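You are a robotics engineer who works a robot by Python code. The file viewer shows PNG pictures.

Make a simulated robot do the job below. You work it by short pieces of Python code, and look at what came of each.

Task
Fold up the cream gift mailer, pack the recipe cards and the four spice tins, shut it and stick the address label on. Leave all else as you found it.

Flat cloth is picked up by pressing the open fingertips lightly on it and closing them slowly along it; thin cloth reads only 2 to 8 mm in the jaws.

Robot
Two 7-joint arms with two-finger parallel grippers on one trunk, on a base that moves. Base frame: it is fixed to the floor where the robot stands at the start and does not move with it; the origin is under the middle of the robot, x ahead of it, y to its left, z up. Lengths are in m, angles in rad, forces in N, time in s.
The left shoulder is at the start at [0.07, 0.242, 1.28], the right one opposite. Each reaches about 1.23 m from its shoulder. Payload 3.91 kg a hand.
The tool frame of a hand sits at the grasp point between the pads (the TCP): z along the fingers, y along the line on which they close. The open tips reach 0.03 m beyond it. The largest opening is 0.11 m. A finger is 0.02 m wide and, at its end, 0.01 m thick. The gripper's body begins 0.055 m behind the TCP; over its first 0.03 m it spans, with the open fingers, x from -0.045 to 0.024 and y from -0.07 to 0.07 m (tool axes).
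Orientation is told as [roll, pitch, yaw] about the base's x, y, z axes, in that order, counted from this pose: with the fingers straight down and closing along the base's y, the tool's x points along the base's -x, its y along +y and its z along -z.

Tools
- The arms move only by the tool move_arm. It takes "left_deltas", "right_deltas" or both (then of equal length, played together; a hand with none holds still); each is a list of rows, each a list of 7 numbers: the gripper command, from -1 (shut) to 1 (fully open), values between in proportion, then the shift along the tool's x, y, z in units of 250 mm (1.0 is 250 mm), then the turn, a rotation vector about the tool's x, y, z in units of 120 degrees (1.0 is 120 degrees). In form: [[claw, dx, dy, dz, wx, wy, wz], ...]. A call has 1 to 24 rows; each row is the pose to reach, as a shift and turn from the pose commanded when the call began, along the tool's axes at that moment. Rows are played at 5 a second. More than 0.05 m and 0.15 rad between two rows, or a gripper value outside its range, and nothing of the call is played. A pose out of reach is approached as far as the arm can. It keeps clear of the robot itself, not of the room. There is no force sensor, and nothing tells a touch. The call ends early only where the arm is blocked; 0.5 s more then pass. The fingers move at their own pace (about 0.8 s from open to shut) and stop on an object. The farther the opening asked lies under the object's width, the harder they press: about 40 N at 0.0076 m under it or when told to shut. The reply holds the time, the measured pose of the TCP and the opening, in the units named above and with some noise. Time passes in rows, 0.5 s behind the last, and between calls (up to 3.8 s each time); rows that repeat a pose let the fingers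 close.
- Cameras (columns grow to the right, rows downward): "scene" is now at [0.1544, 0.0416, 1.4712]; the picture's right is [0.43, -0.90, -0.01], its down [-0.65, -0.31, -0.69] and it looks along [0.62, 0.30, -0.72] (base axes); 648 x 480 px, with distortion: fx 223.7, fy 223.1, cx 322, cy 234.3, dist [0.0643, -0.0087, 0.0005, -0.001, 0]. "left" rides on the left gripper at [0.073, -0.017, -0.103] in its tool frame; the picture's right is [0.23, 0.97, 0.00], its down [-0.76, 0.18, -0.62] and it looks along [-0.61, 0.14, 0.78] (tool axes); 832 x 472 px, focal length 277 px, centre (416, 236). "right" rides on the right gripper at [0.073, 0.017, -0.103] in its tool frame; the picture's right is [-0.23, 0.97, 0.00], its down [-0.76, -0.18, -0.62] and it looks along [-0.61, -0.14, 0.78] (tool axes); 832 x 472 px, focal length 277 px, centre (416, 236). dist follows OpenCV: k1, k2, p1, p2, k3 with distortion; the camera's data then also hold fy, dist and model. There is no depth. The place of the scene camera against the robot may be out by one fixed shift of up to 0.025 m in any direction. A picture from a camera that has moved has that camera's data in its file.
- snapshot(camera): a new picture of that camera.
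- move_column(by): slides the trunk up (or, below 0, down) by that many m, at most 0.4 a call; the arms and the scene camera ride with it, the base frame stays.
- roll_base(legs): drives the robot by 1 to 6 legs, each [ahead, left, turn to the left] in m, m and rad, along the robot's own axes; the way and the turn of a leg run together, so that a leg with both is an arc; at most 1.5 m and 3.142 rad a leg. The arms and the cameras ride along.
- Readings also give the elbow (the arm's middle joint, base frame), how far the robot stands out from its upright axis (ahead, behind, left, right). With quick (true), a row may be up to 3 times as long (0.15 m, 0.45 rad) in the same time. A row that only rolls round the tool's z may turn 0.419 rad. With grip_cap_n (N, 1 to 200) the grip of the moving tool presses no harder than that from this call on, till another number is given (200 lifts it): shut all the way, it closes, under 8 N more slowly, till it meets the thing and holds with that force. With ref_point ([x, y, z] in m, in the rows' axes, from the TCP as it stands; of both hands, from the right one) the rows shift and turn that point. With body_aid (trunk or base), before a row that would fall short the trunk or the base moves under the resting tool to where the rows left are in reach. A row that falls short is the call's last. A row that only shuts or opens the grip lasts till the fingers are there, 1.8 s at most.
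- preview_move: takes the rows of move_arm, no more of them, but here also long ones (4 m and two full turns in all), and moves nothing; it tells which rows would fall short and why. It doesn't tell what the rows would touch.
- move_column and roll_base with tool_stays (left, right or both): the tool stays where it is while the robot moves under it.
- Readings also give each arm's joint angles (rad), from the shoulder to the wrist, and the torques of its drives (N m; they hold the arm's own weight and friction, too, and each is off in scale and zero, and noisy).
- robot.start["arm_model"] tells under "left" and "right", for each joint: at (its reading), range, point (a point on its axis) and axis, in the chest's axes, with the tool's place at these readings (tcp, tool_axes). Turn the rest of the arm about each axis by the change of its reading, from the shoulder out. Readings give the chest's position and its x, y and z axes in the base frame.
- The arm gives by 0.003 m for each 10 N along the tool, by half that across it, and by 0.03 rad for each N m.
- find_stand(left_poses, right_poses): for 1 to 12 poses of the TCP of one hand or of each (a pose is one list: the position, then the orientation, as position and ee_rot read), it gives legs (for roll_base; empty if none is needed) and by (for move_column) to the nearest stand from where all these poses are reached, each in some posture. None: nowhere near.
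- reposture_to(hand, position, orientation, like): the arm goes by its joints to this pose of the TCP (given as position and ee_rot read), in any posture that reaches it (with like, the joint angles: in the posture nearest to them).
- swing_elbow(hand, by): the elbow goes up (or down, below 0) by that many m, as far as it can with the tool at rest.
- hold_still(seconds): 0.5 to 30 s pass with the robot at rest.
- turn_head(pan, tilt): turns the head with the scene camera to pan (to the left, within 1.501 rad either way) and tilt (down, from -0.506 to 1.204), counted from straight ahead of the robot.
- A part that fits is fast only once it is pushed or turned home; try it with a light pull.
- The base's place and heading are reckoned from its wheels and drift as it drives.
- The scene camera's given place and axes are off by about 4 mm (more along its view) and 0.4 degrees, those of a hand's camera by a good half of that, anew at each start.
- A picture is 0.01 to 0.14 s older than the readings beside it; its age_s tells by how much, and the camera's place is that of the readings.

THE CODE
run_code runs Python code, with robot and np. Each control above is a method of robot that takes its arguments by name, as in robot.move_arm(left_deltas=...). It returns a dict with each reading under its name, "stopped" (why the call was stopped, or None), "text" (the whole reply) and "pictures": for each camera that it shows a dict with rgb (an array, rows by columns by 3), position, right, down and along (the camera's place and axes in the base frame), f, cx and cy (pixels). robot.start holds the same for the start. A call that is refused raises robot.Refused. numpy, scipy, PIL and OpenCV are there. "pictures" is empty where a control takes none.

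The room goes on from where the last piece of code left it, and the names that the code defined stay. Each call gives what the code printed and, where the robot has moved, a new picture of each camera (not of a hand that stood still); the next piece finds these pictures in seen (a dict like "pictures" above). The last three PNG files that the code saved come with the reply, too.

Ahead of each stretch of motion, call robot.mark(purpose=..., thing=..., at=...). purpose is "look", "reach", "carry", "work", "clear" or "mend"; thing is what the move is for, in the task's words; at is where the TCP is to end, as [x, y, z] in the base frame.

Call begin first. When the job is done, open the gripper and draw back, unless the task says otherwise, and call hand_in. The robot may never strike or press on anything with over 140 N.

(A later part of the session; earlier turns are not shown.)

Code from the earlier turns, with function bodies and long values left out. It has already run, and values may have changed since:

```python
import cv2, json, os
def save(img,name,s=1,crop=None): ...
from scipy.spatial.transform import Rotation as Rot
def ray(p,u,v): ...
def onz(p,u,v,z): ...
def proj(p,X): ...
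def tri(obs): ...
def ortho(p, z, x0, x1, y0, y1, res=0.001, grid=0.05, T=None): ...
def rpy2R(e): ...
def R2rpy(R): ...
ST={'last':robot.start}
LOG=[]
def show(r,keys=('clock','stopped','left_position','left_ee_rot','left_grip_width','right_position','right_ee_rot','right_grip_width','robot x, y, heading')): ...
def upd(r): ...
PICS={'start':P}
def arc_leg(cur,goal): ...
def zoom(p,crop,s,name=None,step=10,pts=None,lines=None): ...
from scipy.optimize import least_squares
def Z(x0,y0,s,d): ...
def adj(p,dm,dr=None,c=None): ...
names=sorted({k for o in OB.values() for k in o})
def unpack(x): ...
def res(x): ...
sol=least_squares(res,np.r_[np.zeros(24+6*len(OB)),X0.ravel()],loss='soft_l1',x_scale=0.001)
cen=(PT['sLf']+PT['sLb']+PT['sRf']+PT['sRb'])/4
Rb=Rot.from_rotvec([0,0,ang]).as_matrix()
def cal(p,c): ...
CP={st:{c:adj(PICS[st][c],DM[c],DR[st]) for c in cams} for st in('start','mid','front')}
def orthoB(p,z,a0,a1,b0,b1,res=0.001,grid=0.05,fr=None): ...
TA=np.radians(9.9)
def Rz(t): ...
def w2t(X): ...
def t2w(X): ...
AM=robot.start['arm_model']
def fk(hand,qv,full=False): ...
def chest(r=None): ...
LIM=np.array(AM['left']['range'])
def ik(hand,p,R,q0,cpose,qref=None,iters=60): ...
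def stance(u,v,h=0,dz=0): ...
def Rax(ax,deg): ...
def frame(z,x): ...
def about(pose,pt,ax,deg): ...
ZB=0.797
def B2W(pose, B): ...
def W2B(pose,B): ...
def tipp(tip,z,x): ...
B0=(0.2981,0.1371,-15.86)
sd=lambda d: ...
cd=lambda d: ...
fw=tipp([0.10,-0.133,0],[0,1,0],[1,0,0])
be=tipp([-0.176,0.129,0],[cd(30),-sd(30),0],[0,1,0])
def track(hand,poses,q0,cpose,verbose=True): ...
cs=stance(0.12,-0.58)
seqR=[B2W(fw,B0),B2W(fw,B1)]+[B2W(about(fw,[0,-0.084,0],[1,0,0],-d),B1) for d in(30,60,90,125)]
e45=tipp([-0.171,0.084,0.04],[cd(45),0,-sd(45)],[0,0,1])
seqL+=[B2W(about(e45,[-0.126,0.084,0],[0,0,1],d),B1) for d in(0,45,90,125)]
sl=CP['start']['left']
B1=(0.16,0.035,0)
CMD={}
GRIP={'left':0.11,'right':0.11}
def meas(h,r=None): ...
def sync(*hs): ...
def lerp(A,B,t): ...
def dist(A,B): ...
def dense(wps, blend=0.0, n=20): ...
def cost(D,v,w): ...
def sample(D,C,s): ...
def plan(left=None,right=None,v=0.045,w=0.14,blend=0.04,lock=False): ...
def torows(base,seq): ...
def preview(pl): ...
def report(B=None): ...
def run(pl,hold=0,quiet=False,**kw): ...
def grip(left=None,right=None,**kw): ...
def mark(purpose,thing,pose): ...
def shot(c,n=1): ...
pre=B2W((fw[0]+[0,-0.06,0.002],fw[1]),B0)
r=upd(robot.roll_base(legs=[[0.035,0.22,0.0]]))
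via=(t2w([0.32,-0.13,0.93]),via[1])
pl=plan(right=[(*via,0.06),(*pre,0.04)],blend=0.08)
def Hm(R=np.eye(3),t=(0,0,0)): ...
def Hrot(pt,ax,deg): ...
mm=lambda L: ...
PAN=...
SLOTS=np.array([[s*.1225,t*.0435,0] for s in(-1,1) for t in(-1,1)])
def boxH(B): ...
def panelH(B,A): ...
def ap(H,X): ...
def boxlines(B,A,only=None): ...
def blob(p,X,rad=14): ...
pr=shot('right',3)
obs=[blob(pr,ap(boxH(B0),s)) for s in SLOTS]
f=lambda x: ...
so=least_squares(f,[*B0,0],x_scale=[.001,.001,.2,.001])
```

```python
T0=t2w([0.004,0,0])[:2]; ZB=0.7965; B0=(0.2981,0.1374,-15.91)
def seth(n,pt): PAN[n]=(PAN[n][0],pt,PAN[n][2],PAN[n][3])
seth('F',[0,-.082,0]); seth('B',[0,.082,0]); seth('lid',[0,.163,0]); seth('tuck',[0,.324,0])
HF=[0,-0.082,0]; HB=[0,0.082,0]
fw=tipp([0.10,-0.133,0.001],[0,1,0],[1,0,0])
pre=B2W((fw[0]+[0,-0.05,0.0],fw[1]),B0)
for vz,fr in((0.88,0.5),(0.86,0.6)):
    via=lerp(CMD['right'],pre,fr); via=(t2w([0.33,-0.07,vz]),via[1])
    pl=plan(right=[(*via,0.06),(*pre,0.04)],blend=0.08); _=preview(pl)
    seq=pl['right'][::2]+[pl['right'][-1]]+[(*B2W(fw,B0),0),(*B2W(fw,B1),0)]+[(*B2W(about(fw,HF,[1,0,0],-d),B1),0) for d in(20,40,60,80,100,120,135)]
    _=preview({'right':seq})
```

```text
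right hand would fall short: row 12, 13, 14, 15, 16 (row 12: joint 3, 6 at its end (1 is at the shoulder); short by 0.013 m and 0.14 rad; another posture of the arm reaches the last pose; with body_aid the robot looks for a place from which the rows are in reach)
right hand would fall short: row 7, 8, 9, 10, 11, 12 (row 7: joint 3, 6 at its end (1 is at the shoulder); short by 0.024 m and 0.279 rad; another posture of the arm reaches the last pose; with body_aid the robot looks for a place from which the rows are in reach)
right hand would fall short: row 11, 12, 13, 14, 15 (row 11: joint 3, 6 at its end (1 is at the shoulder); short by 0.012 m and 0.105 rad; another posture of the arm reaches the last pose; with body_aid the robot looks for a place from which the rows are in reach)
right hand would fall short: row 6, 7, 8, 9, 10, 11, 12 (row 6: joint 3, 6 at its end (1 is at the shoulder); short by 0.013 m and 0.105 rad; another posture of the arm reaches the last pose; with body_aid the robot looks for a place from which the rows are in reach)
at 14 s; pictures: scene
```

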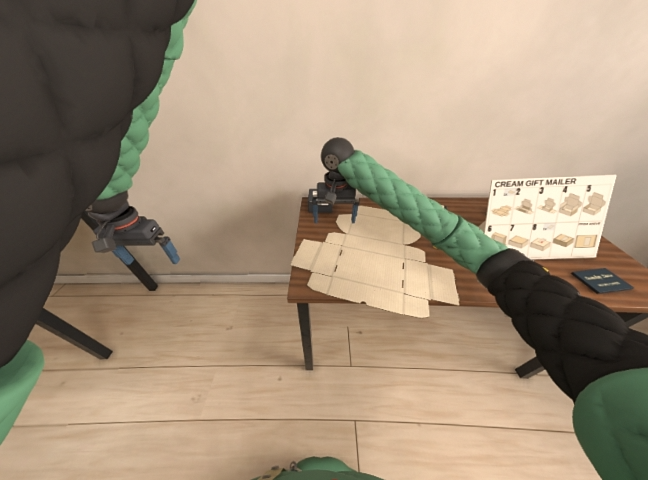

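```python
def pv(pl):
    n=len(next(iter(pl.values()))); idx=np.unique(np.linspace(0,n-1,min(n,24)).round().astype(int))
    try: return robot.preview_move(**{h+'_deltas':torows(CMD[h],[s[i] for i in idx]) for h,s in pl.items()})['text'][:260]
    except robot.Refused as e: return 'REFUSED '+str(e)
tail=[(*B2W(fw,B0),0),(*B2W(fw,B1),0)]+[(*B2W(about(fw,HF,[1,0,0],-d),B1),0) for d in(20,40,60,80,100,120,135)]
for vp,fr in(([0.25,0.1,1.0],0.7),([0.3,0.05,0.95],0.9),([0.2,0.0,0.92],0.5),([0.2,-0.05,0.9],0.9),([0.3,0.0,0.9],0.2),([0.15,-0.05,0.9],0.3)):
    via=(t2w(vp),lerp(CMD['right'],pre,fr)[1]); via2=(pre[0]+[0,0,0.05],pre[1])
    pl=plan(right=[(*via,0.06),via2,(*pre,0.04)],blend=0.08); print(vp,fr,pv(pl))
def swivels(hand,pose,cpose=None,n=24):
    cpose=cpose or chest(); out=[]
    rng=np.random.default_rng(0)
    for i in range(n):
        q0=LIM[:,0]+(LIM[:,1]-LIM[:,0])*rng.uniform(0.15,0.85,7); q0[2]=-abs(q0[2])
        qv,e,pts=ik(hand,*pose,q0,cpose,qref=q0,iters=40)
        if e<2e-3: out.append((qv,w2t(pts[3])))
    out.sort(key=lambda x:(np.sign(x[0][5]),x[0][2]))
    for qv,e in out: print(np.round(qv,2),np.round(e,2))
swivels('right',pre)
```

```text
[0.25, 0.1, 1.0] 0.7 right hand would fall short: row 14, 15, 16, 17, 18 (row 14: joint 3, 6 at its end (1 is at the shoulder); short by 0.043 m and 0.105 rad; another posture of the arm reaches the last pose; with body_aid the robot looks for a place from which the rows are in re
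[0.3, 0.05, 0.95] 0.9 every row is in reach
[0.2, 0.0, 0.92] 0.5 right hand would fall short: row 12, 13, 14, 15, 16 (row 12: joint 3, 6 at its end (1 is at the shoulder); short by 0.024 m and 0.122 rad; another posture of the arm reaches the last pose; with body_aid the robot looks for a place from which the rows are in re
[0.2, -0.05, 0.9] 0.9 right hand would fall short: row 13, 14, 15, 16, 17, 18 (row 13: joint 3, 6 at its end (1 is at the shoulder); short by 0.021 m and 0.105 rad; another posture of the arm reaches the last pose; with body_aid the robot looks for a place from which the rows are i
[0.3, 0.0, 0.9] 0.2 right hand would fall short: row 13, 14, 15, 16, 17, 18 (row 13: joint 3, 6 at its end (1 is at the shoulder); short by 0.003 m and 0.035 rad; another posture of the arm reaches the last pose; with body_aid the robot looks for a place from which the rows are i
[0.15, -0.05, 0.9] 0.3 right hand would fall short: row 12, 13, 14, 15, 16, 17 (row 12: joint 3, 6 at its end (1 is at the shoulder); short by 0.008 m and 0.052 rad; another posture of the arm reaches the last pose; with body_aid the robot looks for a place from which the rows are i
[ 0.9   0.82 -2.1   2.2  -0.87 -1.99  0.44] [ 0.73 -0.21  1.02]
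[ 0.74  0.87 -1.91  2.2  -0.96 -1.89  0.36] [ 0.74 -0.26  1.  ]
[ 0.54  0.9  -1.68  2.2  -1.04 -1.78  0.28] [ 0.75 -0.32  0.97]
[ 0.48  0.9  -1.6   2.2  -1.06 -1.74  0.26] [ 0.75 -0.34  0.96]
[ 0.13  0.86 -1.2   2.2  -1.17 -1.53  0.15] [ 0.74 -0.45  0.91]
[ 0.07  0.85 -1.13  2.2  -1.18 -1.49  0.14] [ 0.74 -0.47  0.9 ]
[ 0.06  0.85 -1.12  2.2  -1.19 -1.48  0.14] [ 0.74 -0.47  0.9 ]
[-0.56  0.1  -0.21  2.2  -1.49 -0.52 -0.13] [ 0.4  -0.76  0.8 ]
[ 0.32  0.9  -1.42  2.2   2.03  1.65 -2.93] [ 0.75 -0.39  0.93]
[ 0.27  0.89 -1.36  2.2   2.02  1.62 -2.95] [ 0.75 -0.4   0.93]
[-0.59 -0.36  0.07  2.2   0.79  0.02 -2.62] [ 0.16 -0.76  0.84]
[-0.59 -0.38  0.08  2.2  -0.24  0.01 -1.6 ] [ 0.16 -0.76  0.84]
[-0.59 -0.38  0.08  2.2  -0.38  0.02 -1.46] [ 0.16 -0.76  0.84]
[-0.59 -0.39  0.09  2.2  -0.8   0.02 -1.04] [ 0.15 -0.76  0.84]
at 14 s; pictures: scene
```

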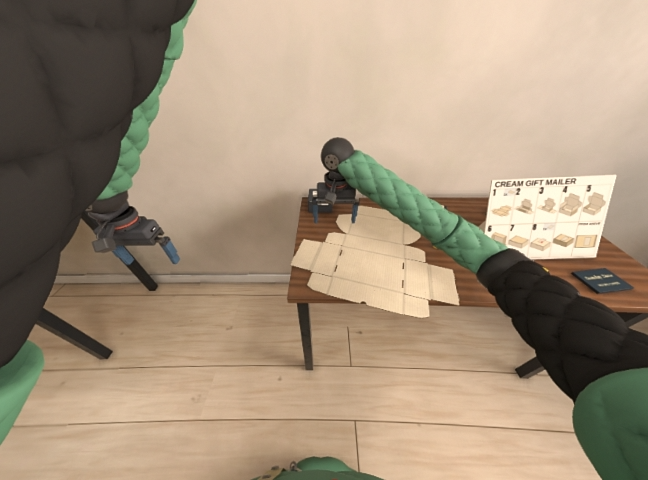

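```python
def minnorm(hand,seq,q0=None,cpose=None,every=1):
    cpose=cpose or chest(); cp,cR=cpose; qv=np.array(q0 if q0 is not None else ST['last'][hand+'_joint angles'],float); out=[]
    for k,ps in enumerate(seq):
        p=cR.T@(ps[0]-cp); R=cR.T@ps[1]
        for it in range(12):
            pp,RR,pts,axs=fk(hand,qv,True); e=np.r_[p-pp,0.3*Rot.from_matrix(R@RR.T).as_rotvec()]
            J=np.r_[np.cross(axs,pp-pts).T,0.3*axs.T]; free=np.ones(7)
            for j in range(3):
                Jf=J*free; dq=Jf.T@np.linalg.solve(Jf@Jf.T+1e-4*np.eye(6),e); dq*=min(1,0.1/max(1e-9,abs(dq).max()))
                bad=((qv+dq>LIM[:,1])|(qv+dq<LIM[:,0]))&(free>0)
                if not bad.any(): break
                free[bad]=0
            qv=np.clip(qv+dq,LIM[:,0],LIM[:,1])
        out.append(qv.copy())
        if every and (k%every==0 or k==len(seq)-1): print(k,np.round(qv,2),'%.3f'%np.linalg.norm(e),np.round(w2t(cp+cR@pts[3]),2))
    return out
via=(t2w([0.3,0.05,0.95]),lerp(CMD['right'],pre,0.9)[1]); via2=(pre[0]+[0,0,0.05],pre[1])
pl=plan(right=[(*via,0.06),via2,(*pre,0.04)],blend=0.08)
print(pv({'right':pl['right'][::2]+[pl['right'][-1]]+tail}))
_=minnorm('right',pl['right']+tail,every=2)
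via=lerp(CMD['right'],pre,0.5); via=(t2w([0.33,-0.07,0.88]),via[1])
_=minnorm('right',plan(right=[(*via,0.06),(*pre,0.04)],blend=0.08)['right'],every=2)
```

```text
every row is in reach
0 [ 1.03  0.46 -0.99  1.86  1.1  -2.01  1.1 ] 0.000 [ 0.57 -0.07  1.04]
2 [ 1.1   0.53 -1.16  1.95  0.96 -2.01  1.  ] 0.000 [ 0.6  -0.07  1.07]
4 [ 1.16  0.59 -1.32  2.05  0.78 -2.    0.91] 0.000 [ 0.62 -0.07  1.1 ]
6 [ 1.2   0.63 -1.48  2.14  0.57 -2.    0.82] 0.000 [ 0.64 -0.08  1.12]
8 [ 1.25  0.67 -1.66  2.21  0.32 -2.    0.73] 0.000 [ 0.66 -0.09  1.14]
10 [ 1.3   0.71 -1.86  2.26  0.05 -2.    0.65] 0.000 [ 0.68 -0.09  1.15]
12 [ 1.29  0.75 -2.06  2.3  -0.3  -2.01  0.56] 0.000 [ 0.7  -0.11  1.15]
14 [ 1.08  0.82 -2.08  2.31 -0.66 -2.01  0.42] 0.000 [ 0.73 -0.17  1.08]
16 [ 0.93  0.83 -2.11  2.23 -0.86 -2.01  0.43] 0.000 [ 0.73 -0.21  1.03]
18 [ 0.96  0.84 -2.08  2.15 -0.8  -1.92  0.48] 0.000 [ 0.73 -0.2   1.04]
20 [ 1.    0.8  -2.13  2.39 -0.6  -1.74  0.35] 0.000 [ 0.72 -0.18  1.05]
22 [ 1.22  0.88 -1.89  2.46  0.44 -1.46  0.18] 0.000 [ 0.75 -0.16  1.14]
24 [ 1.34  0.83 -1.77  2.15  1.41 -1.39 -0.24] 0.000 [ 0.73 -0.13  1.18]
26 [ 1.29  0.7  -1.75  1.75  1.97 -1.64 -0.53] 0.000 [ 0.67 -0.09  1.15]
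0 [ 1.01  0.48 -0.99  1.89  1.1  -2.01  1.11] 0.000 [ 0.57 -0.08  1.03]
2 [ 0.99  0.61 -1.13  2.08  0.93 -2.    1.05] 0.000 [ 0.63 -0.11  1.04]
4 [ 0.97  0.72 -1.29  2.25  0.7  -2.    0.99] 0.000 [ 0.68 -0.15  1.04]
6 [ 0.95  0.82 -1.49  2.37  0.4  -2.01  0.93] 0.000 [ 0.72 -0.18  1.05]
8 [ 1.14  0.82 -1.9   2.4   0.18 -2.01  0.99] 0.000 [ 0.72 -0.15  1.1 ]
10 [ 1.51  0.55 -2.5   2.37  0.23 -2.01  1.34] 0.009 [ 0.61 -0.04  1.22]
12 [ 0.86  0.85 -1.91  2.3  -0.59 -2.01  0.54] 0.000 [ 0.73 -0.23  1.02]
14 [ 0.88  0.83 -2.06  2.22 -0.83 -1.99  0.45] 0.000 [ 0.73 -0.22  1.02]
15 [ 0.89  0.83 -2.09  2.2  -0.88 -1.99  0.44] 0.000 [ 0.73 -0.22  1.02]
at 14 s; pictures: scene
```

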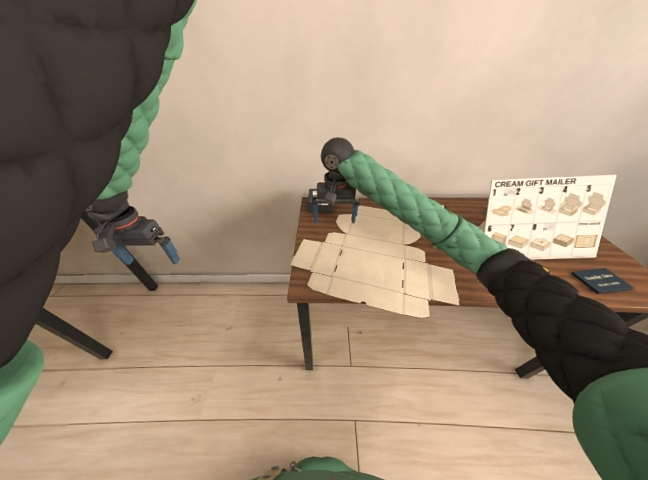

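```python
mark('reach','front wall of the mailer',pre)
r=run(pl)
pr=shot('right',3)
zoom(pr,(0,0,832,472),2,'a.png',lines=boxlines(B0,{}))
```

```text
NOTE ["right joints allow a turn about the tool's z of: [2.967, -3.142]"]
left tcp(table) [-0.3447 -0.0008  1.022 ] err mm [2.6 0.7 1.3] deg [ 0.1  0.1 -0. ] grip 0.1099 q [ 2.22 -0.27  2.44  2.17  1.27  0.73  1.66] tau [41.3, 1.33, -16.2, -1.01, 0.32, 0.19, -0.44] elbow [-0.01 -0.08  1.58]
right tcp(table) [ 0.3353 -0.0967  0.7968] err mm [-0.5 -1.8 -0.7] deg [-0.1  0.1 -0.2] grip 0.0401 q [-0.02  0.81 -1.03  2.21 -1.23 -1.43  0.11] tau [9.06, 20.12, 8.07, 16.26, -0.87, -0.21, -0.47] elbow [ 0.73 -0.5   0.88]
clock 22.5 chest z 1.2798
at 23 s; pictures: scene, right, a.png
```

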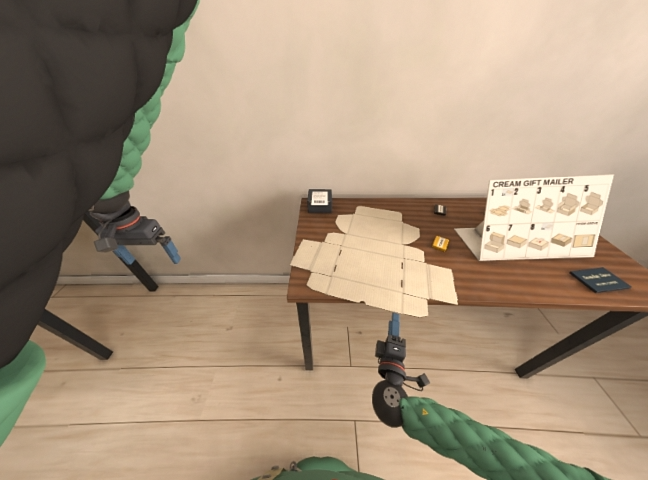

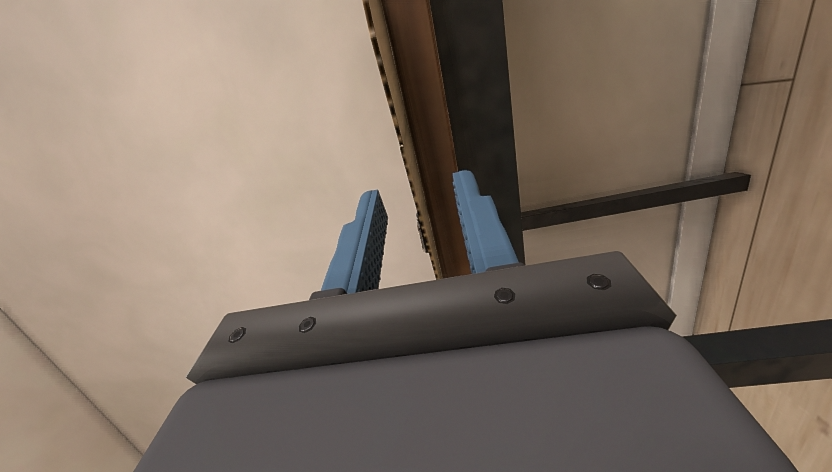

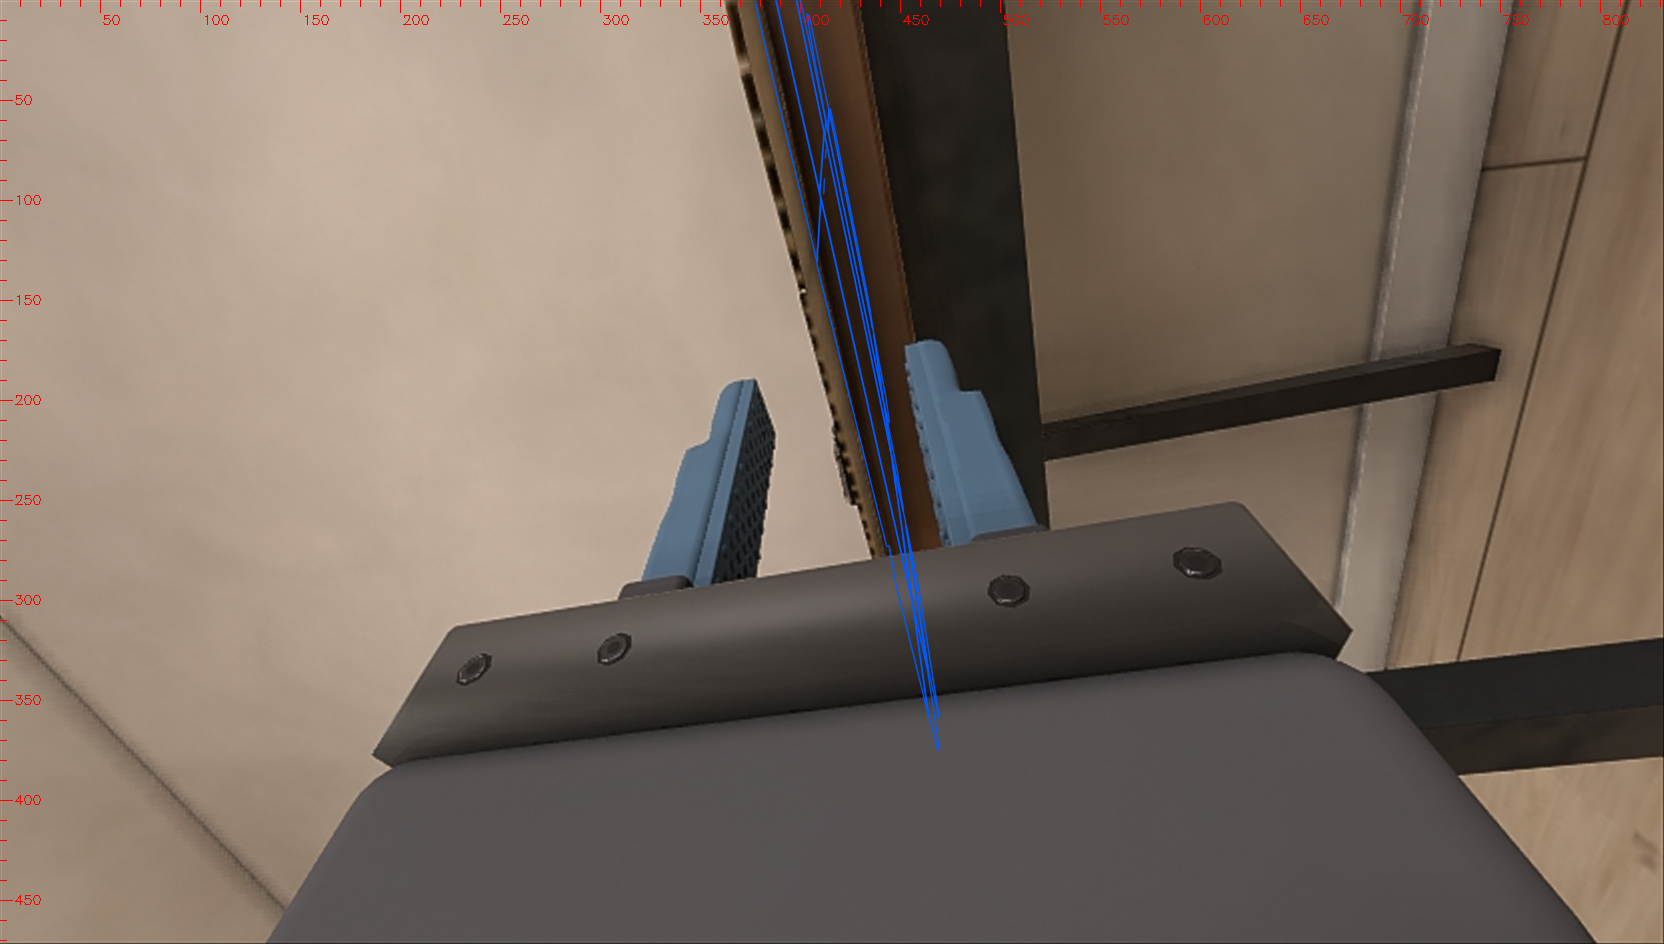

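```python
def fingerlines(h,r=None):
    r=r or ST['last']; p,R=meas(h,r); w=r[h+'_grip_width']/2; L=[]
    for s in(-1,1):
        c=[p+R@[x,s*w,z] for x,z in((0.01,-0.05),(0.01,0.03),(-0.01,0.03),(-0.01,-0.05))]
        L+=[(c[0],c[1]),(c[1],c[2]),(c[2],c[3]),(c[1],c[1]+R@[0,s*0.01,0])]
    return L
zoom(pr,(310,130,540,310),6,'a.png',lines=fingerlines('right'))
zoom(pr,(340,0,500,170),7,'b.png')
zoom(cal(PICS['s2']['right'],'right'),(200,130,680,320),3,'c.png',lines=fingerlines('right',LOG[-2]))
print(LOG[-2]['right_position'],pr['position'],seen['right']['position'])
for h,p,r_ in(('right',seen['right'],ST['last']),('right',PICS['s2']['right'],LOG[-2]),('left',PICS['s2']['left'],LOG[-2])):
    m=meas(h,r_); print(m[1].T@(p['position']-m[0]),m[1].T@p['right'],m[1].T@p['along'])
```

```text
[0.7518, 0.1081, 1.04] [ 1.035  -0.2196  0.782 ] [ 1.0344 -0.2184  0.7807]
[ 0.073   0.0161 -0.1032] [-0.227   0.974   0.0008] [-0.6059 -0.1418  0.7827]
[ 0.0726  0.0165 -0.1009] [-0.2264  0.974   0.0007] [-0.6057 -0.1414  0.7829]
[ 0.0743 -0.0165 -0.1046] [0.2261 0.9741 0.0014] [-0.607   0.1398  0.7823]
at 23 s; pictures: a.png, b.png, c.png
```

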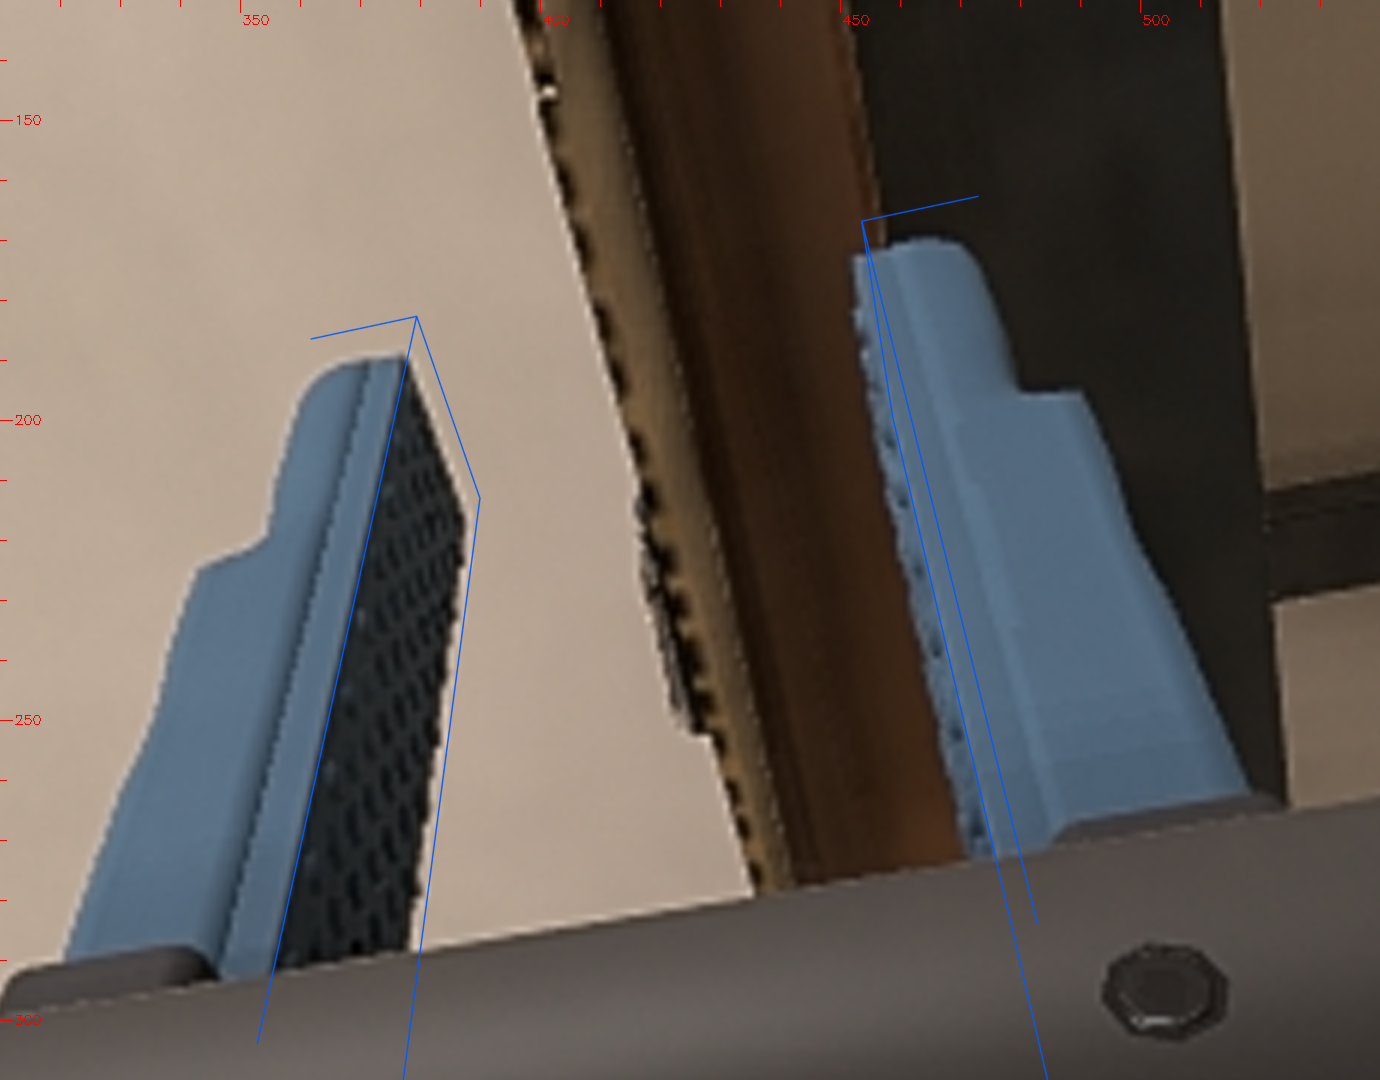

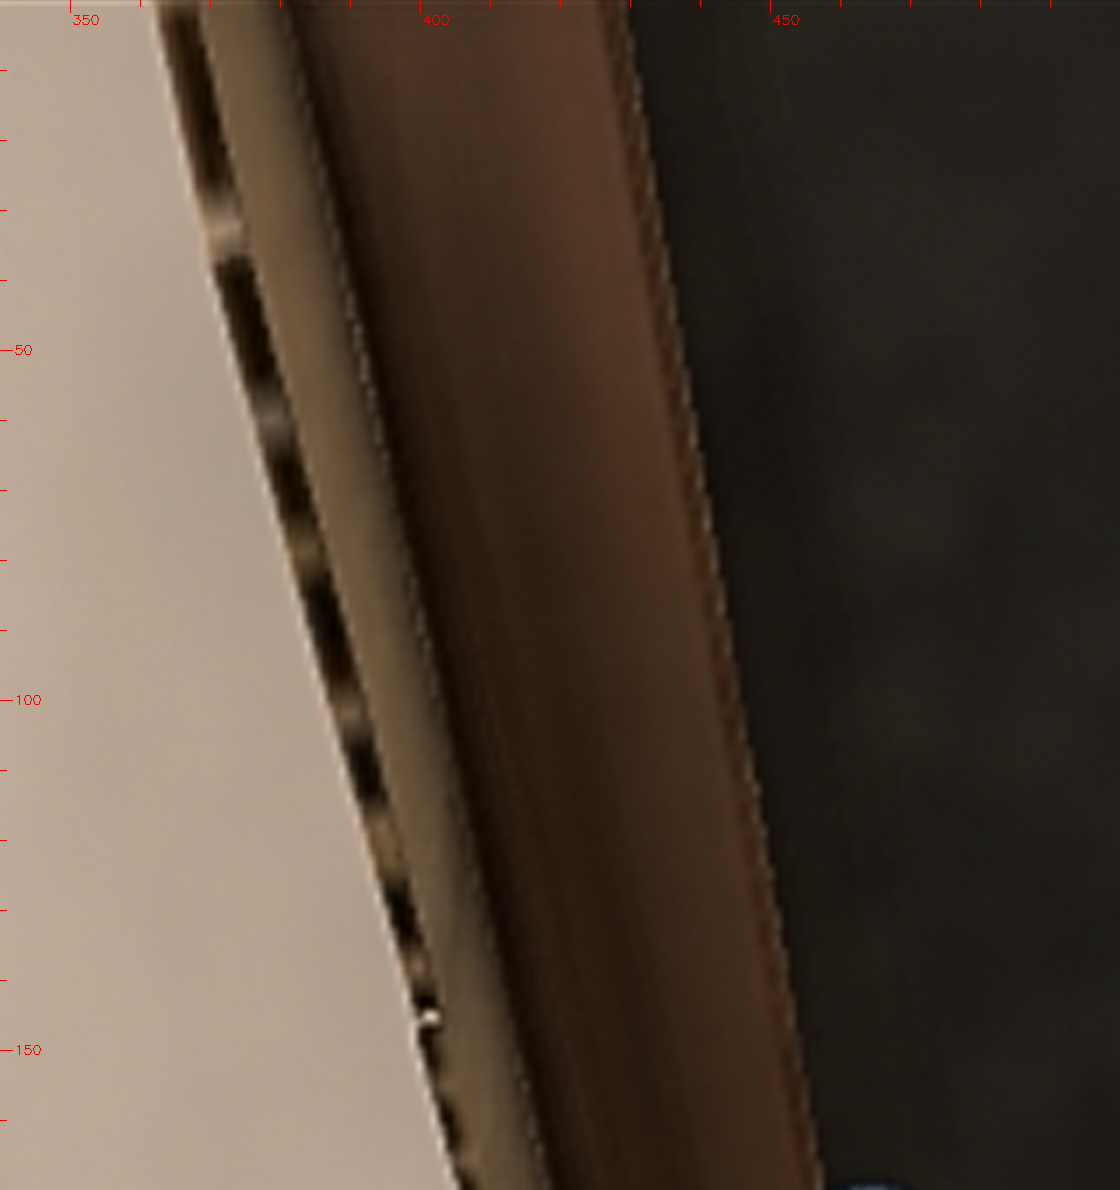

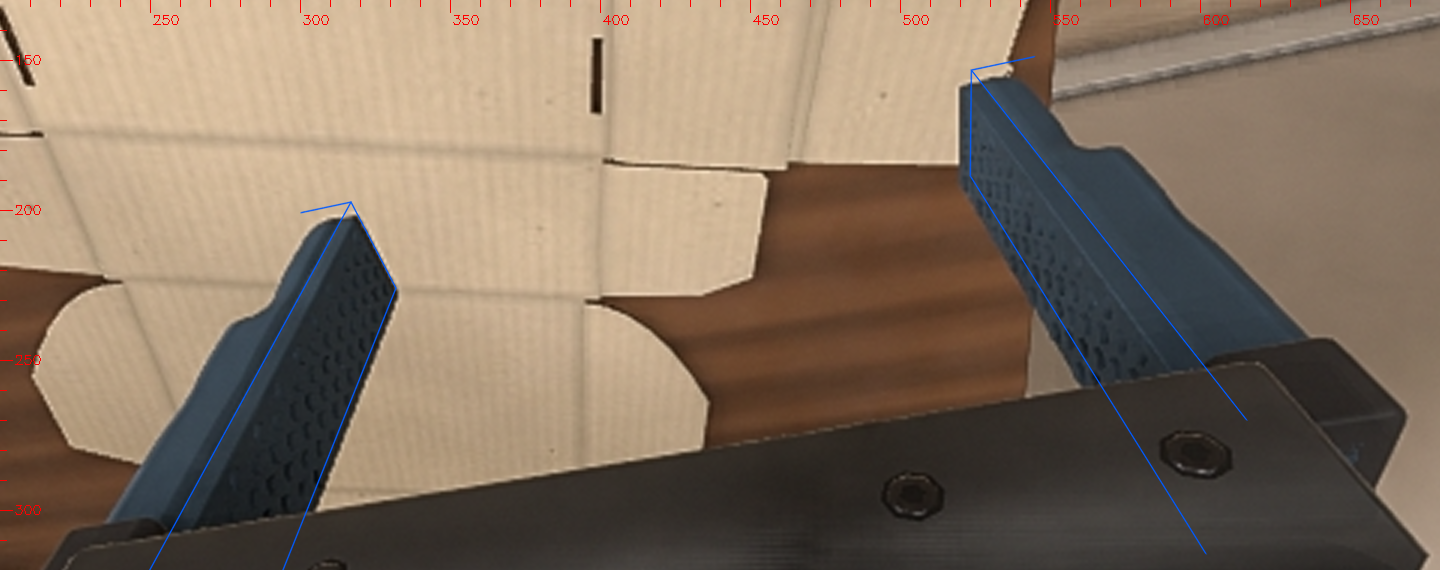

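```python
sn=[robot.snapshot(camera='right') for i in range(30)]
print(sn[0].keys())
cp_=np.array([s['pictures']['right']['position'] for s in sn]); print(cp_.mean(0),cp_.std(0))
ca_=np.array([s['pictures']['right']['along'] for s in sn]); print(ca_.mean(0),ca_.std(0))
if 'right_position' in sn[0]:
    tp=np.array([s['right_position'] for s in sn]); print(tp.mean(0),tp.std(0),CMD['right'][0]); te=np.array([s['right_ee_rot'] for s in sn]); print(te.mean(0),te.std(0),R2rpy(CMD['right'][1]))
    print(rpy2R(te.mean(0)).T@(cp_.mean(0)-tp.mean(0)))
print(sn[0]['text'])
```

```text
dict_keys(['stopped', 'text', 'taken', 'pictures'])
[ 1.0344 -0.2184  0.7807] [0. 0. 0.]
[-0.518   0.8435  0.1416] [0. 0. 0.]
taken
at 23 s; pictures: none, as the robot has not moved
```

```python
PICS['pre']={'right':seen['right']}
def camR(p):
    U,_,Vt=np.linalg.svd(np.stack([p['right'],p['down'],p['along']],1)); return U@Vt
recs={'left':[],'right':[]}
for st,r_ in(('start',robot.start),('mid',LOG[1]),('front',LOG[2]),('s2',LOG[3]),('pre',LOG[4])):
    for h in recs:
        if h in PICS[st]:
            m=meas(h,r_); p=PICS[st][h]; recs[h].append((m[1].T@(p['position']-m[0]),m[1].T@camR(p)))
for h in recs: print(h,np.mean([x[0] for x in recs[h]],0),Rot.from_matrix([x[1] for x in recs[h]]).mean().as_matrix().T)
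Mir=np.diag([1.,-1,1])
Rs=[x[1] for x in recs['right']]+[Mir@x[1]@np.diag([-1.,1,1]) for x in recs['left']]
Rm=Rot.from_matrix(Rs).mean().as_matrix()
MOUNT={'right':(np.array([0.0732,0.0170,-0.103]),Rm),'left':(np.array([0.0732,-0.0170,-0.103]),Mir@Rm@np.diag([-1.,1,1]))}
def tcp_from_cam(h,p):
    R=camR(p)@MOUNT[h][1].T; return (np.array(p['position'])-R@MOUNT[h][0],R)
def toolcam(h):
    t,R=MOUNT[h]; return dict(position=t,right=R[:,0],down=R[:,1],along=R[:,2],f=277.2,cx=416.,cy=236.)
FO={'right':[(1,-.055,318.7,202),(-1,-.055,332.3,226.7),(1,.055,520,159),(-1,.055,520,192),(1,-.02,377.3,189.3),(-1,-.02,387.5,216.7),(1,.02,452.2,172.8)],
    'left':[(1,-.055,315,154.5),(-1,-.055,315,187),(1,.055,520.75,198.25),(-1,.055,506.5,225)]}
edge=[(340+160/7,5/7),(340+412/7,1020/7),(310+755/6,130+893/6)]
def res2(x):
    out=list(res(x[:-5])); dm,dr,dv,X=unpack(x[:-5]); hw,tz=x[-5:-3]
    for h in FO:
        q_=adj(toolcam(h),dm[h])
        for sx,y,u,v in FO[h]: out+=list((proj(q_,[sx*hw,y,tz])-[u,v])/0.5)
    out+=[(hw-0.0095)/0.001,(tz-0.03)/0.0005]
    q_=adj(PICS['pre']['right'],dm['right'],x[-3:]); out+=list((x[-3:]-[-0.004,0,0])/0.003)
    A,B=X[names.index('nL')],X[names.index('nR')]; fr,fl=X[names.index('fR')],X[names.index('fL')]
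    zt=np.mean([X[names.index(n)][2] for n in('sLf','sLb','sRf','sRb')])
    a_=proj(q_,[*fr[:2],zt]); b_=proj(q_,[*fl[:2],zt]); n_=np.array([-(b_-a_)[1],(b_-a_)[0]]); n_/=np.linalg.norm(n_)
    out+=[n_@(np.array(e)-a_)/1.5 for e in edge[1:]]
    return np.array(out)
sol2=least_squares(res2,np.r_[sol.x,0.0095,0.03,-0.004,0,0],loss='soft_l1',x_scale=0.001)
dm2,dr2,dv2,X2=unpack(sol2.x[:-5]); print(np.round(np.array(list(dm2.values())),4),sol2.x[-5:],np.round(sol2.fun[-29:],1),np.sqrt(np.mean(sol2.fun**2)))
PT=dict(zip(names,X2)); print({n:PT[n] for n in('sLf','sLb','sRf','sRb','fR','fL','lR','iLF','iRF')},np.linalg.norm(PT['sLf']-PT['sRf']))
print(w2t(tcp_from_cam('right',PICS['pre']['right'])[0]),w2t(CMD['right'][0]))
```

```text
left [ 0.0741 -0.0177 -0.104 ] [[ 0.2266  0.974  -0.0002]
 [-0.7619  0.1771 -0.623 ]
 [-0.6068  0.1413  0.7822]]
right [ 0.0725  0.0173 -0.1023] [[-0.2272  0.9738 -0.0003]
 [-0.7621 -0.178  -0.6225]
 [-0.6062 -0.1412  0.7826]]
[[-0.0023 -0.0005  0.0004 -0.0019  0.0027 -0.0013]
 [-0.0012 -0.0015 -0.003   0.0013  0.0015  0.0002]
 [ 0.0031  0.0073  0.0053 -0.0048 -0.0004 -0.0023]] [ 0.0093  0.0293 -0.0038  0.0028  0.0002] [-0.4 -0.7 -0.4  1.8 -0.2  0.3 -0.3 -2.2  1.7 -0.4  1.  -0.  -2.   1.7  0.6 -0.8 -0.1 -0.1  0.1  0.4 -0.4  0.1 -0.2 -1.3  0.1  0.9  0.1  2.1  1.3] 0.5254215104800789
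{'sLf': array([0.7671, 0.0816, 0.8013]), 'sLb': array([0.776 , 0.1674, 0.8013]), 'sRf': array([1.0086, 0.0563, 0.8012]), 'sRb': array([1.0176, 0.1418, 0.8009]), 'fR': array([ 0.9981, -0.0607,  0.8028]), 'fL': array([ 0.751 , -0.0359,  0.801 ]), 'lR': array([1.0427, 0.4198, 0.801 ]), 'iLF': array([0.5919, 0.0677, 0.8013]), 'iRF': array([1.1764, 0.0078, 0.8016])} 0.2428023057487739
[ 0.3352 -0.0968  0.7977] [ 0.3359 -0.0949  0.7975]
at 23 s; pictures: none, as the robot has not moved
```

```python
DM=dm2; SC=0.99; ZB=0.801; ZT=0.800
for n,(par,pt,ax,poly) in list(PAN.items()): PAN[n]=(par,None if pt is None else np.array(pt)*SC,ax,poly*SC)
SLOTS=SLOTS*SC; HF=PAN['F'][1]; HB=PAN['B'][1]
ps2=cal(PICS['s2']['right'],'right')
f=lambda x:(proj(ps2,ap(boxH([*x[:3],x[3],0,0]),SLOTS+[0,0,0.0008]))-np.array(obs)).ravel()
so=least_squares(f,[*B0,0],x_scale=[.001,.001,.2,.001]); print(so.x,so.fun)
B0=tuple(so.x[:3])
print('table left edge',w2t(onz(ps2,1408/2.5,0,ZT)),w2t(onz(ps2,1355/2.5,650/2.5,ZT)),'front edge',w2t(onz(ps2,135/2.5,35/2.5,ZT)))
pr=shot('right',2); psc=shot('scene',4)
zoom(pr,(300,0,560,310),4,'a.png',lines=fingerlines('right')+boxlines(B0,{},['F','eFR']))
zoom(psc,(270,170,480,340),6,'b.png',lines=boxlines(B0,{})+[(t2w([0,0,ZT]),t2w([1.28,0,ZT])),(t2w([0,0,ZT]),t2w([0,0.63,ZT]))])
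```

```text
[  0.2957   0.1342 -15.9175  -0.0012] [ 0.0084  0.1673  0.0827 -0.2288 -0.0232  0.037  -0.063  -0.0126]
table left edge [0.0009 0.0969 0.8   ] [0.0024 0.4401 0.8   ] front edge [ 0.4786 -0.0009  0.8   ]
at 23 s; pictures: a.png, b.png
```

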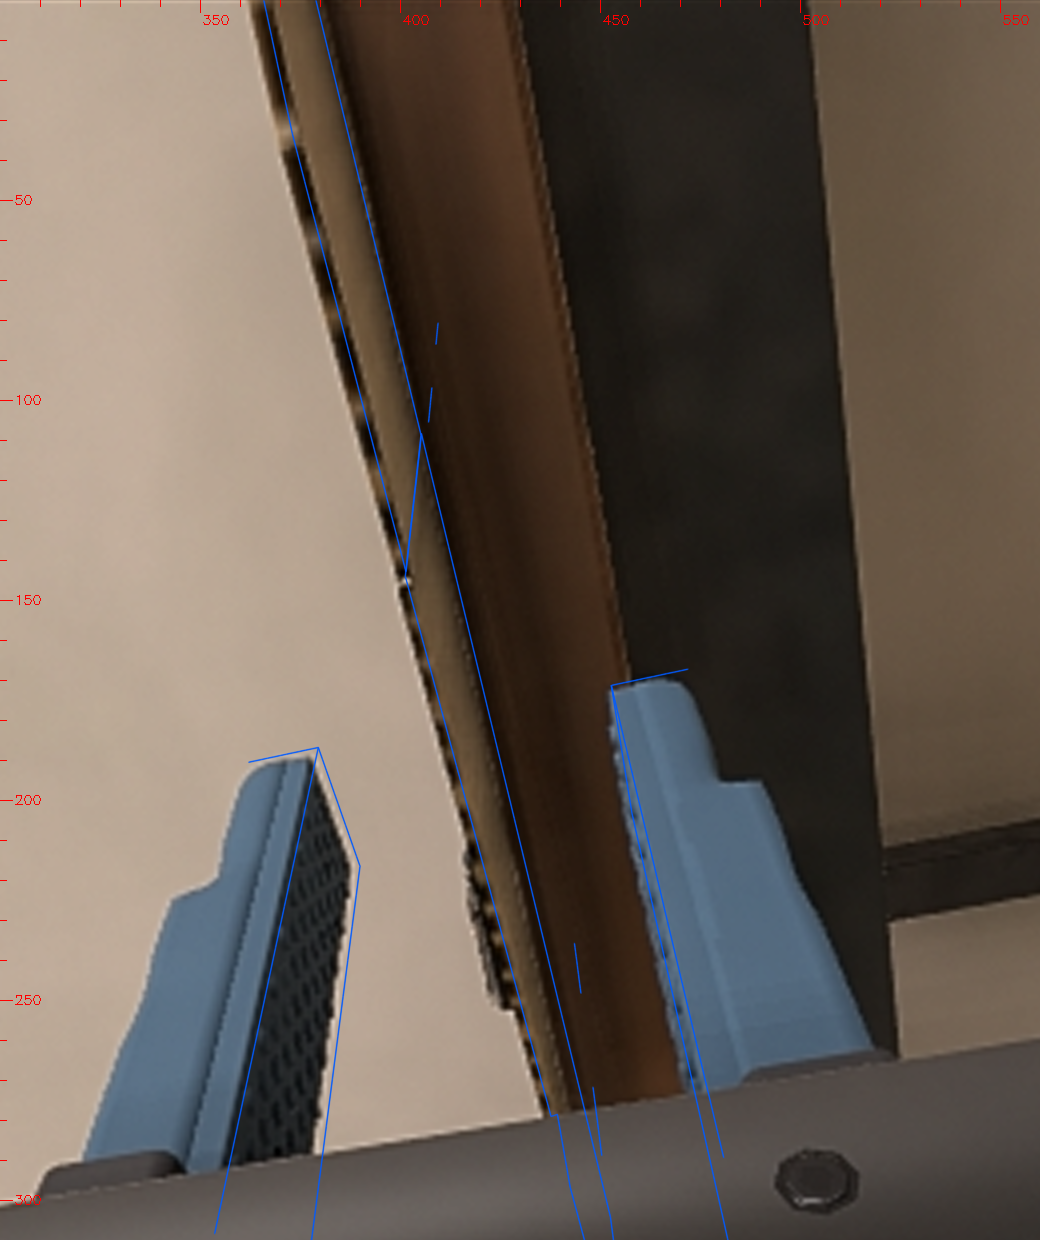

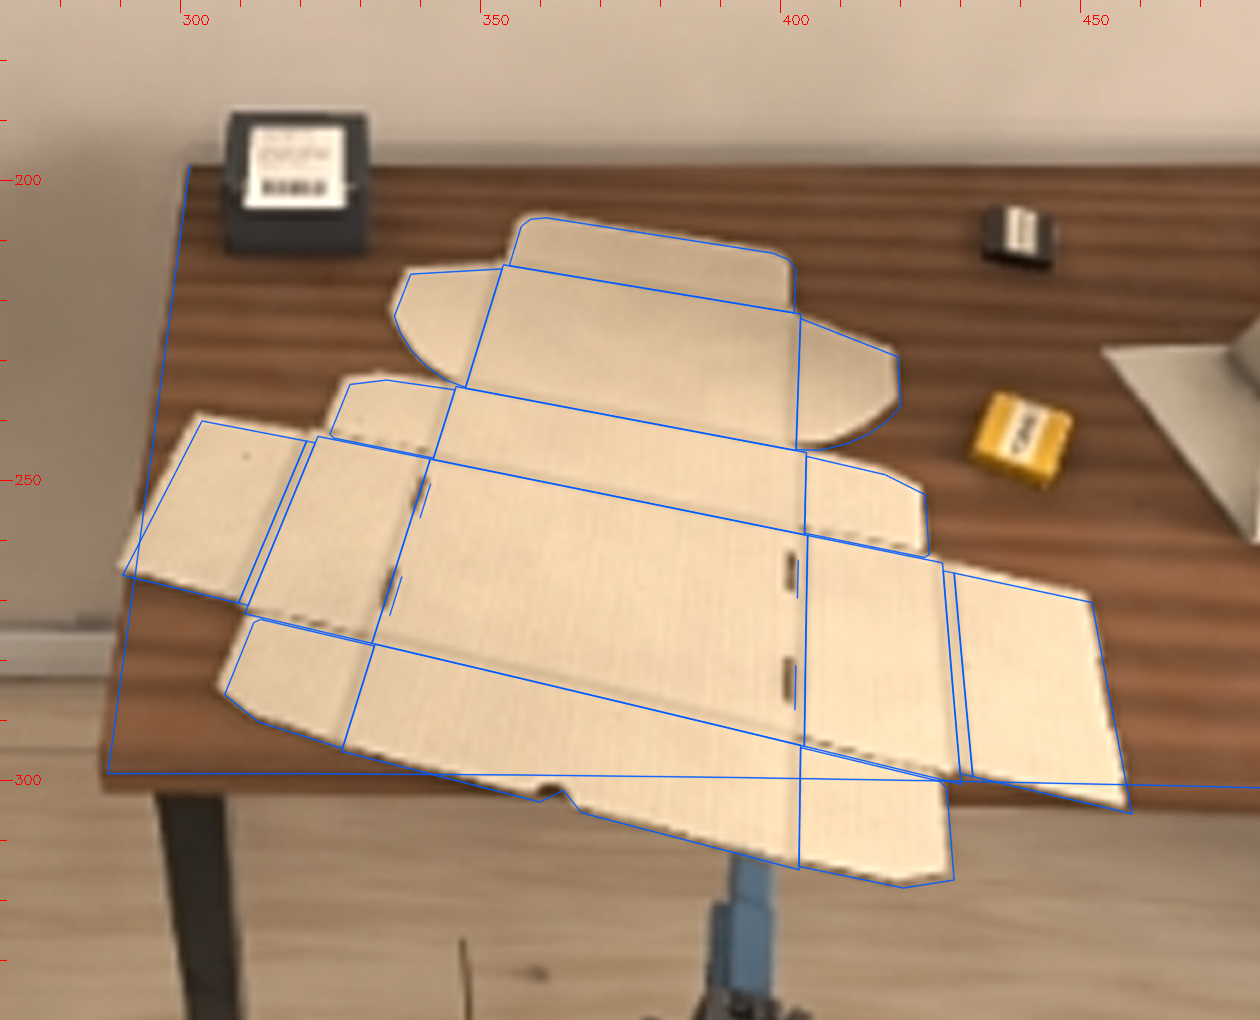

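```python
fw=tipp([0.10,-0.133,0.0008],[0,1,0],[1,0,0])
P1=B2W(fw,B0); mark('reach','front wall of the mailer',P1)
run(plan(right=[(*P1,0.02)],v=0.025),quiet=True)
grip(right=0.0)
P2=B2W(fw,B1); mark('carry','cream gift mailer',P2)
up=lambda P,dz:(P[0]+[0,0,dz],P[1])
pl=plan(right=[up(B2W(fw,(0.265,0.05,-12)),0.001),P2],v=0.02,w=0.05,blend=0.04); print(len(pl['right']),pv(pl))
run(pl)
psc=shot('scene',4)
zoom(psc,(230,170,440,350),6,'a.png',lines=boxlines(B1,{}))
```

```text
NOTE ["right joints allow a turn about the tool's z of: [3.142, -3.316]"]
NOTE ["right joints allow a turn about the tool's z of: [3.142, -3.316]"]
left tcp(table) [-0.3448 -0.0009  1.022 ] err mm [2.4 0.6 1.3] deg [ 0.1  0.1 -0. ] grip 0.1099 q [ 2.23 -0.27  2.44  2.17  1.27  0.73  1.66] tau [42.08, 0.08, -16.58, -1.47, 0.53, 0.21, -0.44] elbow [-0.01 -0.08  1.58]
right tcp(table) [ 0.3466 -0.0526  0.8036] err mm [-0.6 -2.6  1.8] deg [-0.3  0.3 -0.3] grip 0.0024 q [ 0.03  0.81 -0.99  2.18 -1.15 -1.38  0.1 ] tau [10.41, 18.16, 8.52, 15.06, -0.98, -0.1, -0.43] elbow [ 0.73 -0.48  0.89]
clock 24.0 chest z 1.2812
9 every row is in reach
NOTE ["right joints allow a turn about the tool's z of: [2.967, -3.142]"]
left tcp(table) [-0.3448 -0.0009  1.022 ] err mm [2.4 0.6 1.3] deg [ 0.1  0.1 -0. ] grip 0.1099 q [ 2.23 -0.27  2.44  2.17  1.27  0.73  1.67] tau [42.26, 0.05, -15.7, -2.07, 0.45, 0.33, -0.43] elbow [-0.01 -0.08  1.58]
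right tcp(table) [ 0.2601 -0.1286  0.8028] err mm [ 0.1 -0.6  1. ] deg [-0.3  0.  -0.5] grip 0.0024 q [ 0.01  0.81 -1.15  2.25 -1.29 -1.25  0.09] tau [8.41, 18.16, 6.21, 16.25, -0.84, -0.23, 0.01] elbow [ 0.72 -0.49  0.88]
clock 26.3 chest z 1.2801
at 26 s; pictures: scene, right, a.png
```

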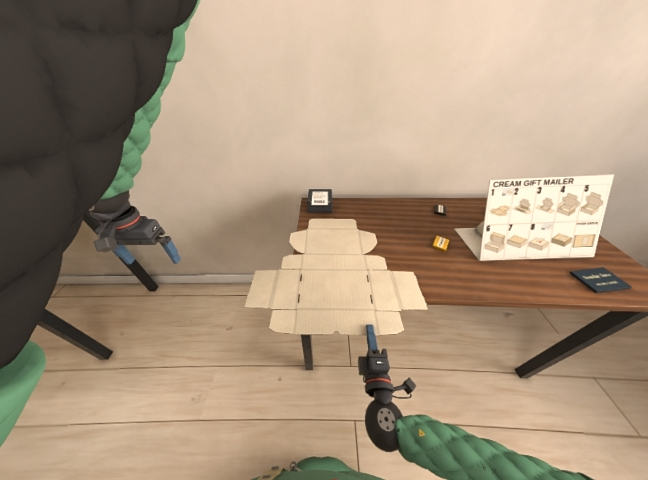

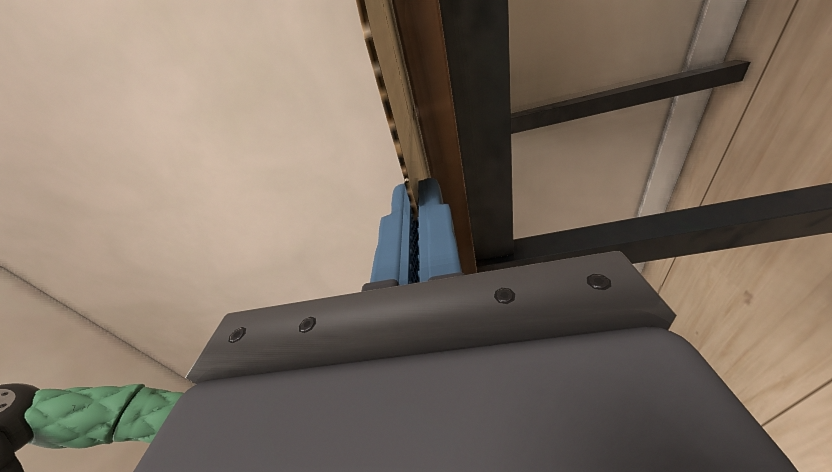

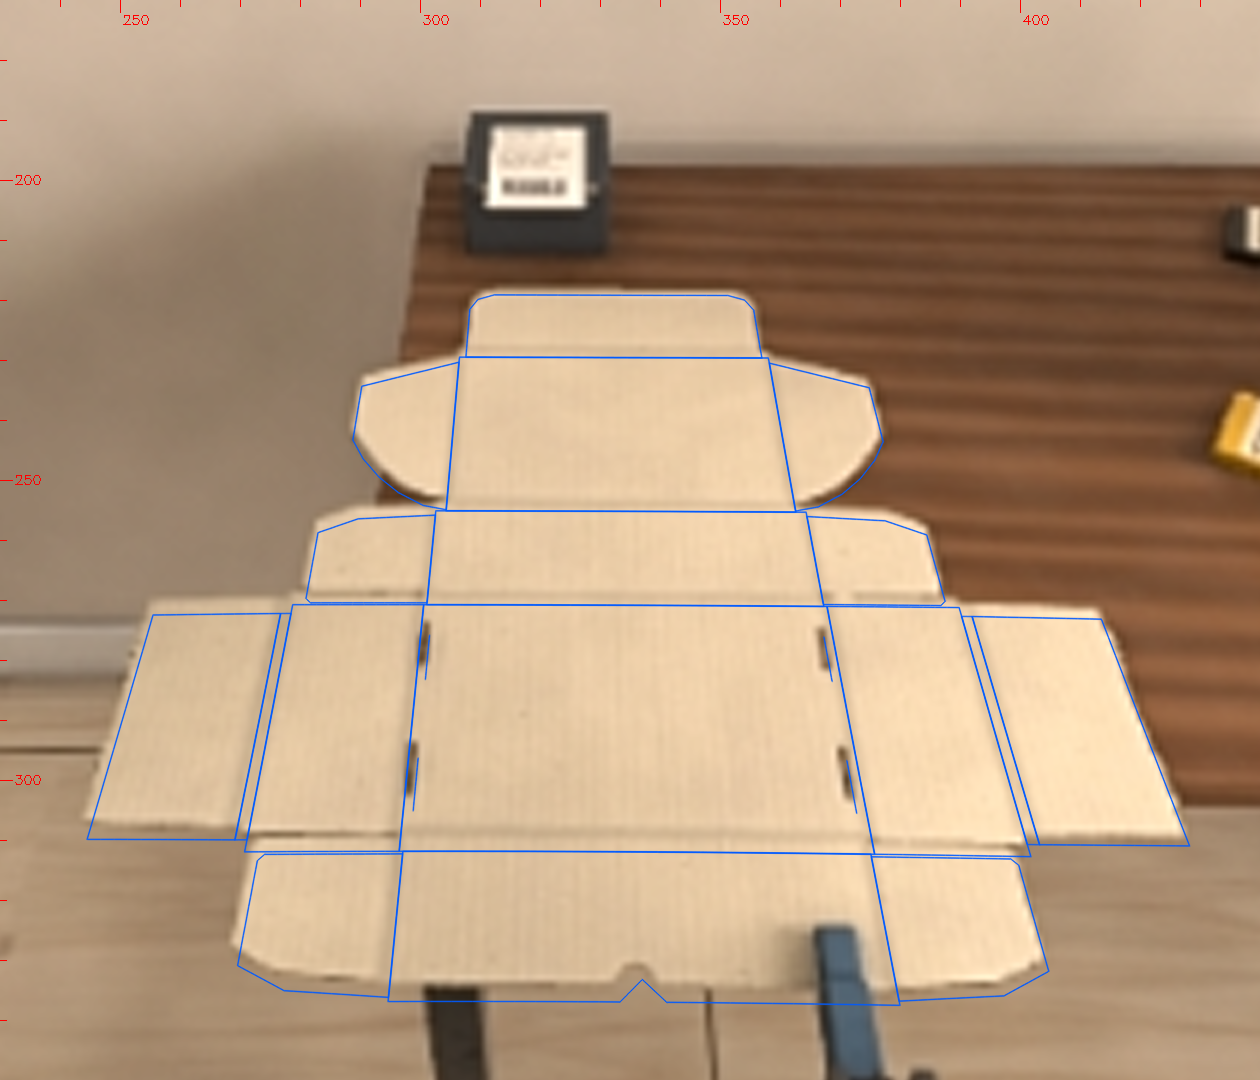

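```python
pr=shot('right',3)
tc=tcp_from_cam('right',robot.snapshot(camera='right')['pictures']['right']); print(w2t(tc[0]),W2B(tc,B1))
zoom(pr,(340,0,480,300),4,'a.png',lines=fingerlines('right')+boxlines(B1,{},['F','eFR','oR']))
zoom(pr,(370,140,470,260),9,'b.png')
zoom(psc,(340,300,410,380),12,'c.png',pts=[tc[0]+tc[1]@[x,-0.011,0.03] for x in(-.01,.01)])
```

```text
[ 0.2597 -0.1287  0.8029] (array([ 0.0997, -0.1637,  0.0019]), array([[ 1.    , -0.0009,  0.0079],
       [-0.0079, -0.0044,  1.    ],
       [-0.0009, -1.    , -0.0044]]))
at 26 s; pictures: a.png, b.png, c.png
```

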